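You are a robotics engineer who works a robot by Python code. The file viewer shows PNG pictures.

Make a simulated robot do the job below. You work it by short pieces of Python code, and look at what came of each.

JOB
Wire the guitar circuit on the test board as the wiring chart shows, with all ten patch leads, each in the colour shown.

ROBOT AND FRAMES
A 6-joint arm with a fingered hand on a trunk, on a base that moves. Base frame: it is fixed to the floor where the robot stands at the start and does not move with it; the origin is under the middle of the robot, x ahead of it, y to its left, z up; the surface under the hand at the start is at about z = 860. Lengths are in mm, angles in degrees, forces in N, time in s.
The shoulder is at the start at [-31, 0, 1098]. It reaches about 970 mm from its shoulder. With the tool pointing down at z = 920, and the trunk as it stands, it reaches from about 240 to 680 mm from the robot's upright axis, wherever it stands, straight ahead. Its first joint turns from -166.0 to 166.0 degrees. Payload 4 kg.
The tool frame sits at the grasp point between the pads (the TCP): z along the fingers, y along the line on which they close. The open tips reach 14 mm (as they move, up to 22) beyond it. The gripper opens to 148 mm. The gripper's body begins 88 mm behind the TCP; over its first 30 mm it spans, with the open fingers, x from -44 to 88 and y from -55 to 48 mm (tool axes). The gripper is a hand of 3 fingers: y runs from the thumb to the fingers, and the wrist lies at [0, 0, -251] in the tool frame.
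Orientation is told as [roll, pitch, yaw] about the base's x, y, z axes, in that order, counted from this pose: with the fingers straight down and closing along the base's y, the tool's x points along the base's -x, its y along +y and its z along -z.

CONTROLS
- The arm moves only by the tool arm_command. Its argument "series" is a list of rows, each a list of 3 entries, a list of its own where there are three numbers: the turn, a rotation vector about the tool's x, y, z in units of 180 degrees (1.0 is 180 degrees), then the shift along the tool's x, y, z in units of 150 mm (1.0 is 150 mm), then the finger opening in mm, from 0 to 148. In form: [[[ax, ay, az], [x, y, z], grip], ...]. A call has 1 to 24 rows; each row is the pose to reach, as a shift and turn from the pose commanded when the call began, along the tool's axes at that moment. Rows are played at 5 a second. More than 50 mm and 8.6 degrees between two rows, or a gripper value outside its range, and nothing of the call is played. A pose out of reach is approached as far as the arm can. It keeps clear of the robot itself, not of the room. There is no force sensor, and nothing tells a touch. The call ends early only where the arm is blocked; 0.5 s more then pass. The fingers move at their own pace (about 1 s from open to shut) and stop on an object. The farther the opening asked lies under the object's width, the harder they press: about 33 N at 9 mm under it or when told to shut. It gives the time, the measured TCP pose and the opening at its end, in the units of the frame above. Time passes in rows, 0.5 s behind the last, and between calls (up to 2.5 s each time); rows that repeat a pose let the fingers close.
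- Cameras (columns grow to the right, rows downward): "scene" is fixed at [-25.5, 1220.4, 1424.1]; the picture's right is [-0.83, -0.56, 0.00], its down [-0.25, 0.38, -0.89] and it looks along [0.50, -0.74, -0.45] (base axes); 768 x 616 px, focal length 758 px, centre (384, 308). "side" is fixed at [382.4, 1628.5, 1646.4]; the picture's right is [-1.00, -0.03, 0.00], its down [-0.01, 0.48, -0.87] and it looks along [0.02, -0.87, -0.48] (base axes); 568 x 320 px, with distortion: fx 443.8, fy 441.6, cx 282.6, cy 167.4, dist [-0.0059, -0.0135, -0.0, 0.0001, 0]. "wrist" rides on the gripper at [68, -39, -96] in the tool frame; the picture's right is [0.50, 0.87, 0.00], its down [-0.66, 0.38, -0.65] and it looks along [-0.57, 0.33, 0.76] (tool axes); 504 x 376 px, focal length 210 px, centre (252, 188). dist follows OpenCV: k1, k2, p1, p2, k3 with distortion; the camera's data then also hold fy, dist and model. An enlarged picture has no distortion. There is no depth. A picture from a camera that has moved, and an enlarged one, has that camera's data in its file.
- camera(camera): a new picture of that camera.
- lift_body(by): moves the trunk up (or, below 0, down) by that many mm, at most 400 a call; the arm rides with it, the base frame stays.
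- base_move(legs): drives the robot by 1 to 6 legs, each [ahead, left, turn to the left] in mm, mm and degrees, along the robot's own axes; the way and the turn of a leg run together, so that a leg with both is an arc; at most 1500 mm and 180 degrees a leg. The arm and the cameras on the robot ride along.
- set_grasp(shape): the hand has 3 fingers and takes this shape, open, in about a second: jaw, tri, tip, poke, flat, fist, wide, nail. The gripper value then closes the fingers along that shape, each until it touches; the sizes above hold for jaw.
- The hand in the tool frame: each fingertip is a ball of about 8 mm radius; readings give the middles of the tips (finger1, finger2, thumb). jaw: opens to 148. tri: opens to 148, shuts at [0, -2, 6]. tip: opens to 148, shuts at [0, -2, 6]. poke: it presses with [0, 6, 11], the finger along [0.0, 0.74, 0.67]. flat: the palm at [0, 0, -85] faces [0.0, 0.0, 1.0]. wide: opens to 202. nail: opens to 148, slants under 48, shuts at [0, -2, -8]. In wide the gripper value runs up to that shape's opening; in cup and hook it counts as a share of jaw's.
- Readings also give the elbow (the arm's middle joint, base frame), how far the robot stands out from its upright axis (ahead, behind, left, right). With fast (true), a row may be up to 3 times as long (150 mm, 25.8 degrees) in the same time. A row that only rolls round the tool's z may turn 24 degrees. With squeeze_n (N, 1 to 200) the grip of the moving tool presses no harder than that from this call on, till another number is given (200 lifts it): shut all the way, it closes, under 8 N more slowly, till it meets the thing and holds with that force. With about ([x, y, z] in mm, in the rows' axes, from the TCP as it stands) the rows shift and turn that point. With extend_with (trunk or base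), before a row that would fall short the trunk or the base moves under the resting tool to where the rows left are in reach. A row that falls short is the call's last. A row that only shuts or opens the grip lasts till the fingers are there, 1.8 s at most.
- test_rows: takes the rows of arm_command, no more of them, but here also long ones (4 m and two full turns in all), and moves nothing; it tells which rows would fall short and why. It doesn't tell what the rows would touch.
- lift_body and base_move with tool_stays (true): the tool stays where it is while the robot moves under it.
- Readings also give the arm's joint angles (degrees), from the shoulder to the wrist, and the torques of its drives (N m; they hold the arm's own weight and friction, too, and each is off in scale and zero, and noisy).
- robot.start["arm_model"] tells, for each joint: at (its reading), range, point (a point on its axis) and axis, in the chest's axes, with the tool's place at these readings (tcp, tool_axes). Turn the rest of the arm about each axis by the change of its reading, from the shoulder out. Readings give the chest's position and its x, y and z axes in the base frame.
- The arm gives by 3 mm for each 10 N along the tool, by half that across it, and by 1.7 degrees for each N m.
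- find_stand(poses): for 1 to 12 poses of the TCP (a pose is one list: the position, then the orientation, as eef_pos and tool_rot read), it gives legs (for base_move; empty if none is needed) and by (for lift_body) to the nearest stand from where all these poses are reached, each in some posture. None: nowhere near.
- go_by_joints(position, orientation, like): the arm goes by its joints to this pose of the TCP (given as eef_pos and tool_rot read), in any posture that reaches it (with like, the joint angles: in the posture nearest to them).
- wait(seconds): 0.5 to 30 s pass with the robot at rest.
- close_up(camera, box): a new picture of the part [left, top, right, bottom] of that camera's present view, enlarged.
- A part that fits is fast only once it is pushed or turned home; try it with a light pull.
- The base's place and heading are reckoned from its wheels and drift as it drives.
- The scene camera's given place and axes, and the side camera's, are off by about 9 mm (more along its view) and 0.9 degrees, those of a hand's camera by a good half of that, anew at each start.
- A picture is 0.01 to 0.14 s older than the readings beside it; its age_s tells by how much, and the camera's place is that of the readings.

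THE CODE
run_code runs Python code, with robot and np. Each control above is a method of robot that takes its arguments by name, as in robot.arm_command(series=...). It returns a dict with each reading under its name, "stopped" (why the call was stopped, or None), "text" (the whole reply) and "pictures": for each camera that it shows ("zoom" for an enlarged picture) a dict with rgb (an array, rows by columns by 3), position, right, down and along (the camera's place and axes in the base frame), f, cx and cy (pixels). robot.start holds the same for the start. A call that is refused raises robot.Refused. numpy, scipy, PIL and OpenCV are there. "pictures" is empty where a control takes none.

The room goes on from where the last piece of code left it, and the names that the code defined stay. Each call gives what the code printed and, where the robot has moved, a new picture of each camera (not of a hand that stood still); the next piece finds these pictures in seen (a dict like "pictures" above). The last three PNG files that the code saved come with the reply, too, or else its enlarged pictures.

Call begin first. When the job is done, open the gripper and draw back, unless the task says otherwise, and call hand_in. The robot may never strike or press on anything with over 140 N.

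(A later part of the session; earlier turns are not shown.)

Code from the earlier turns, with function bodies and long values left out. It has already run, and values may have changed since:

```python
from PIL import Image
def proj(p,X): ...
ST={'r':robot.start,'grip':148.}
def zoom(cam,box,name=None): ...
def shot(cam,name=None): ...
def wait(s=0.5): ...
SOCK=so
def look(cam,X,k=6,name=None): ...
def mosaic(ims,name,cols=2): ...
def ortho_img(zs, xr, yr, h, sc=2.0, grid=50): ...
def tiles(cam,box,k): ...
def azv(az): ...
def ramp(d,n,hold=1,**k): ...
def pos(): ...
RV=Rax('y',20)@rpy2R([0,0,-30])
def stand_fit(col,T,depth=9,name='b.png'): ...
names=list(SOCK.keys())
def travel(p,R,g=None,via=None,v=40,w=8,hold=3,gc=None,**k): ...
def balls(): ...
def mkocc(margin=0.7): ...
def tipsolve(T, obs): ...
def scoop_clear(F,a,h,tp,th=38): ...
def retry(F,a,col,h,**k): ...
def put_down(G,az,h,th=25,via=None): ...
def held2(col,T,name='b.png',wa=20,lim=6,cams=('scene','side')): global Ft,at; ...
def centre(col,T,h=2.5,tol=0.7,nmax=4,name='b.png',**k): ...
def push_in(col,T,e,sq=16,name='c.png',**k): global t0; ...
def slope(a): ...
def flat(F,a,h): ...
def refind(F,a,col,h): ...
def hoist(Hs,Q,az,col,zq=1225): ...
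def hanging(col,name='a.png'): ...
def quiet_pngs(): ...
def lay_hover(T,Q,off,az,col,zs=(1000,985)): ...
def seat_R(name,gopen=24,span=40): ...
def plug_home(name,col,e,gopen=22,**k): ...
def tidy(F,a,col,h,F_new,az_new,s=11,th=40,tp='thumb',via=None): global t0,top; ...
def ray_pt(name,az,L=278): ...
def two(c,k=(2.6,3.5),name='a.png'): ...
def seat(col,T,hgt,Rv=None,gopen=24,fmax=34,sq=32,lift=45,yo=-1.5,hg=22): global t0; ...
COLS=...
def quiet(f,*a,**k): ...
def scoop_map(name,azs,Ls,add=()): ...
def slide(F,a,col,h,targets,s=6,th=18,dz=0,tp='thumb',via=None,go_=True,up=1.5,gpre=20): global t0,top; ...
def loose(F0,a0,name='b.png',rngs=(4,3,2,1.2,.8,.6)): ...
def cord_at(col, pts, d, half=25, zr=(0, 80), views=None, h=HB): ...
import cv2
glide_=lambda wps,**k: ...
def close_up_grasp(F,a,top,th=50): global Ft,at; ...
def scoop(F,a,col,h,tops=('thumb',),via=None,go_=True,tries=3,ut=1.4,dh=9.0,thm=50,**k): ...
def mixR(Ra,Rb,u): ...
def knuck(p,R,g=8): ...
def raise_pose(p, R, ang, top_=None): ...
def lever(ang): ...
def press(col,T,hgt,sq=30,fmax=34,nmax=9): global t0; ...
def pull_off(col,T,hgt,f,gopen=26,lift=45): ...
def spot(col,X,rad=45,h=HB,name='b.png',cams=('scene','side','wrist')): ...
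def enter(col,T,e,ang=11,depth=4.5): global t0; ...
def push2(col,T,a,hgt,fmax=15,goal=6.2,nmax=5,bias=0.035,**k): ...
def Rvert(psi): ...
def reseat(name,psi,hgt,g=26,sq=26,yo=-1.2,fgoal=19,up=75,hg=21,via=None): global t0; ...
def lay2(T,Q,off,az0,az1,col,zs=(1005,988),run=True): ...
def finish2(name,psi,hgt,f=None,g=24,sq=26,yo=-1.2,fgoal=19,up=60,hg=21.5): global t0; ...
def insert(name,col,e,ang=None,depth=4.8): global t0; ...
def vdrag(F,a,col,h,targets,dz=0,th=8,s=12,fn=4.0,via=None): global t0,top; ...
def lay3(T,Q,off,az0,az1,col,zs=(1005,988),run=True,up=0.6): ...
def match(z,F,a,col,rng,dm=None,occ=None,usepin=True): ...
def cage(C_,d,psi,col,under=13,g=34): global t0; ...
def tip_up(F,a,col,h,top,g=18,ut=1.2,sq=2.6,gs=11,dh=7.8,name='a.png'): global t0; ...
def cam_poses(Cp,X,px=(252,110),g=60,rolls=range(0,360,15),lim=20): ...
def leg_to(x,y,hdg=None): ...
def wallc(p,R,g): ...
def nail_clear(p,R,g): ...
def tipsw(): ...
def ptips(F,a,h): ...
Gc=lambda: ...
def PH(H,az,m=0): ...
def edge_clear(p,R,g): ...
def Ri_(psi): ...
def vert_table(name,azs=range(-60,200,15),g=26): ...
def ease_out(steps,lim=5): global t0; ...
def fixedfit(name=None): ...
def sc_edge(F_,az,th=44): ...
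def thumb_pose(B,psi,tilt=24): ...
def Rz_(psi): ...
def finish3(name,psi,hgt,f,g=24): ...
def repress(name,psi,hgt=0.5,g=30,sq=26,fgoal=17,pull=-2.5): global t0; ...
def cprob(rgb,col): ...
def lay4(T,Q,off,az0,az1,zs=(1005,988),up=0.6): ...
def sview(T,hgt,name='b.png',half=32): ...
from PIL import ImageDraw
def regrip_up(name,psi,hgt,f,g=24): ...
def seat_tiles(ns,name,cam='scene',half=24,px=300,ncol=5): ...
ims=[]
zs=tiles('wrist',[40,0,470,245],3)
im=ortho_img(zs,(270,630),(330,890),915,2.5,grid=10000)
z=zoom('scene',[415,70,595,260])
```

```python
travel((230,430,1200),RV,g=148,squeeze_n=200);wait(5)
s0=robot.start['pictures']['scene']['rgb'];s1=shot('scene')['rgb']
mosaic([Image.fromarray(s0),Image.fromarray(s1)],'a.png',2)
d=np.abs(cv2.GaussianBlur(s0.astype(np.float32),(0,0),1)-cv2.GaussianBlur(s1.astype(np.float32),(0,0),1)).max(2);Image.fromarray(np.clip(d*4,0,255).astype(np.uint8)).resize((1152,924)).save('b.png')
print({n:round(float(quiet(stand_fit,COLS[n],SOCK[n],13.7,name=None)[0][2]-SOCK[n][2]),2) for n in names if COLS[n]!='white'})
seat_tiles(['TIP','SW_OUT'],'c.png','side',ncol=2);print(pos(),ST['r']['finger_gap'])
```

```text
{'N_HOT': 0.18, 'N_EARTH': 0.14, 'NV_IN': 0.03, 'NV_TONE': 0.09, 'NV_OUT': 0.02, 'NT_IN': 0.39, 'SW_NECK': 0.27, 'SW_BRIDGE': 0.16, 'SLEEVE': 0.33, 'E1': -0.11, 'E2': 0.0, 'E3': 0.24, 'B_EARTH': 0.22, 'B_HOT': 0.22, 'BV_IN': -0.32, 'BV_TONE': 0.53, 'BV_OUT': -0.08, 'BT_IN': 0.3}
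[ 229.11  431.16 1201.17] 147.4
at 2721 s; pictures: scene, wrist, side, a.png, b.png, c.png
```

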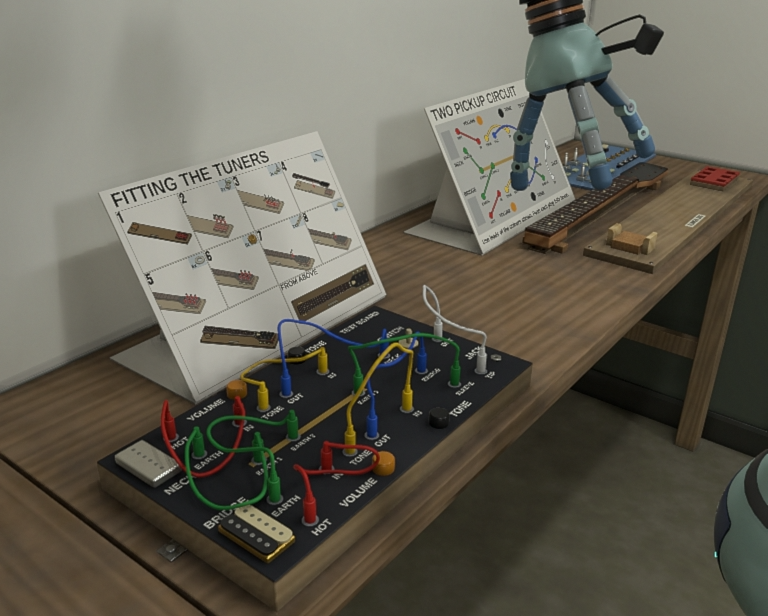

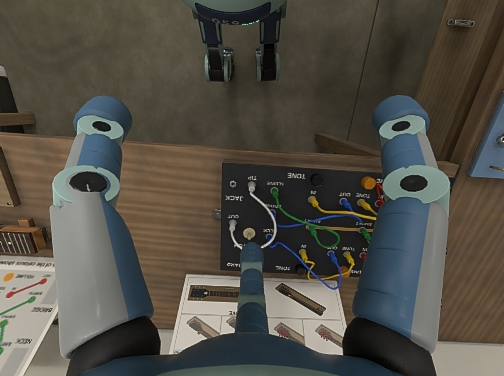

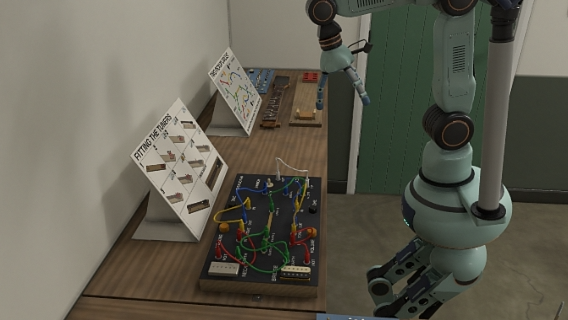

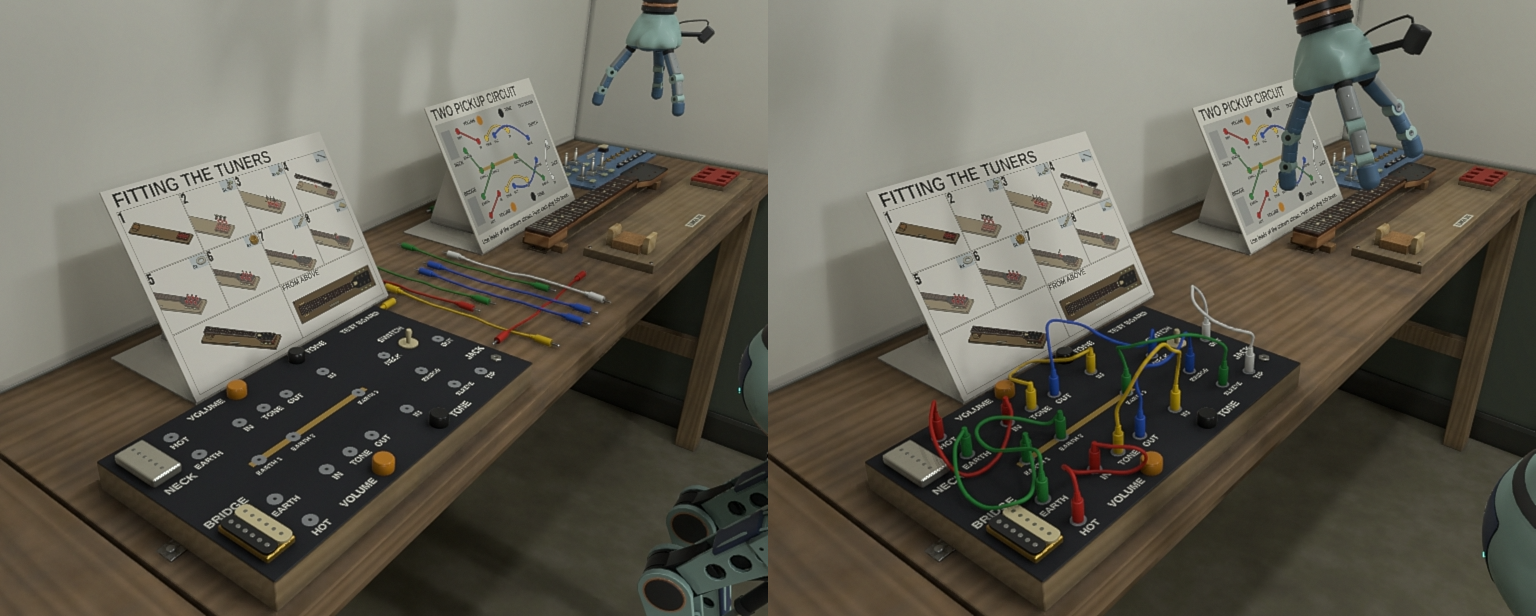

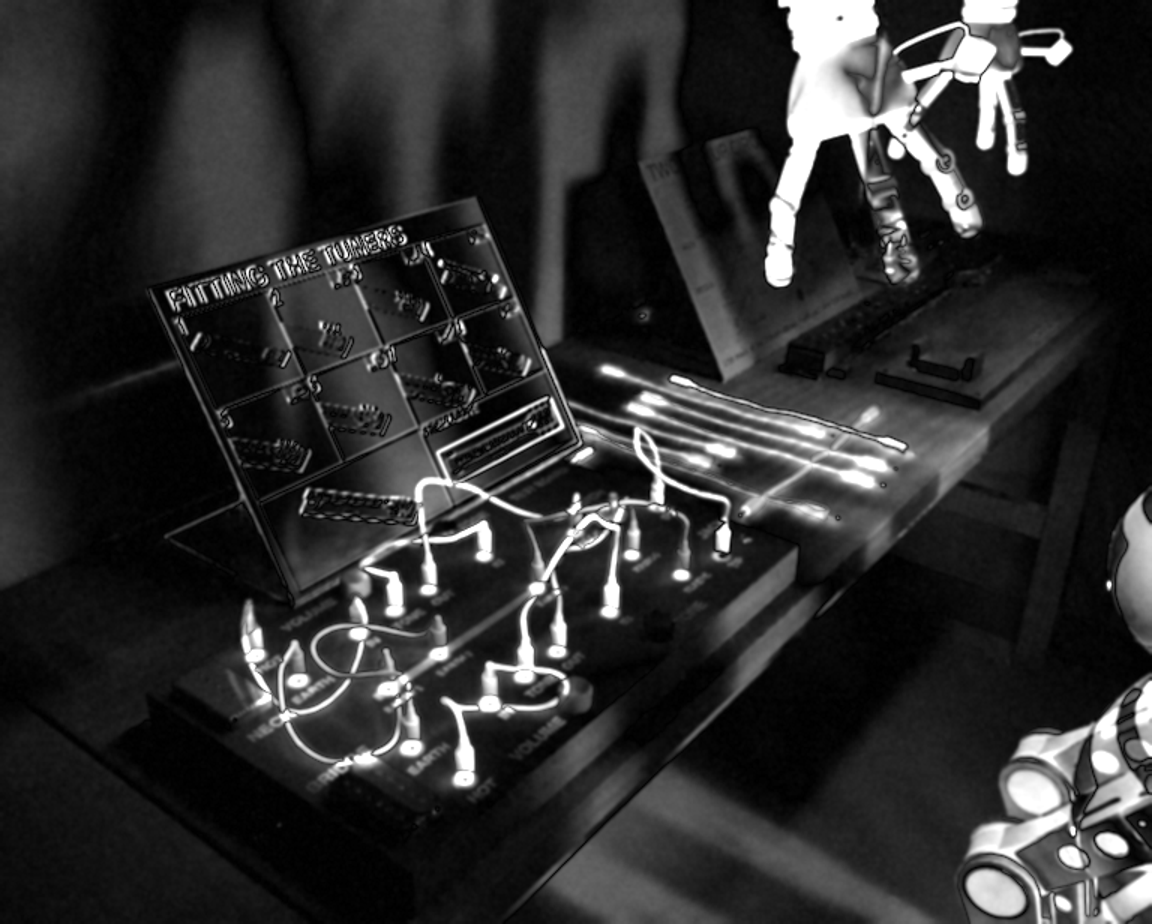

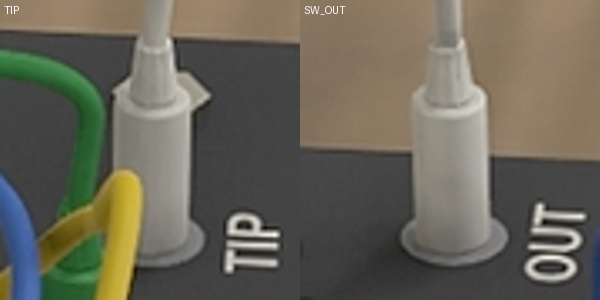

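```python
g0,g1=[cv2.cvtColor(x,cv2.COLOR_RGB2GRAY).astype(np.float32) for x in(s0,s1)]
for nm,(x0,y0,x1,y1) in {'tuner stand left':(110,180,240,350),'tuner stand right':(270,150,375,320),'wiring chart':(430,100,500,230),'jig':(580,220,680,275)}.items():
    A,B=g0[y0:y1,x0:x1].copy(),g1[y0:y1,x0:x1].copy();w=cv2.createHanningWindow((A.shape[1],A.shape[0]),cv2.CV_32F);print(nm,np.round(cv2.phaseCorrelate(A,B,w)[0],2),'px')
```

```text
tuner stand left [-0.61 -0.29] px
tuner stand right [-1.94 -0.58] px
wiring chart [0.02 0.52] px
jig [ 0.12 -0.09] px
at 2721 s; pictures: none, as the robot has not moved
```

Request:
hand_in()

```text
Handed in.
```

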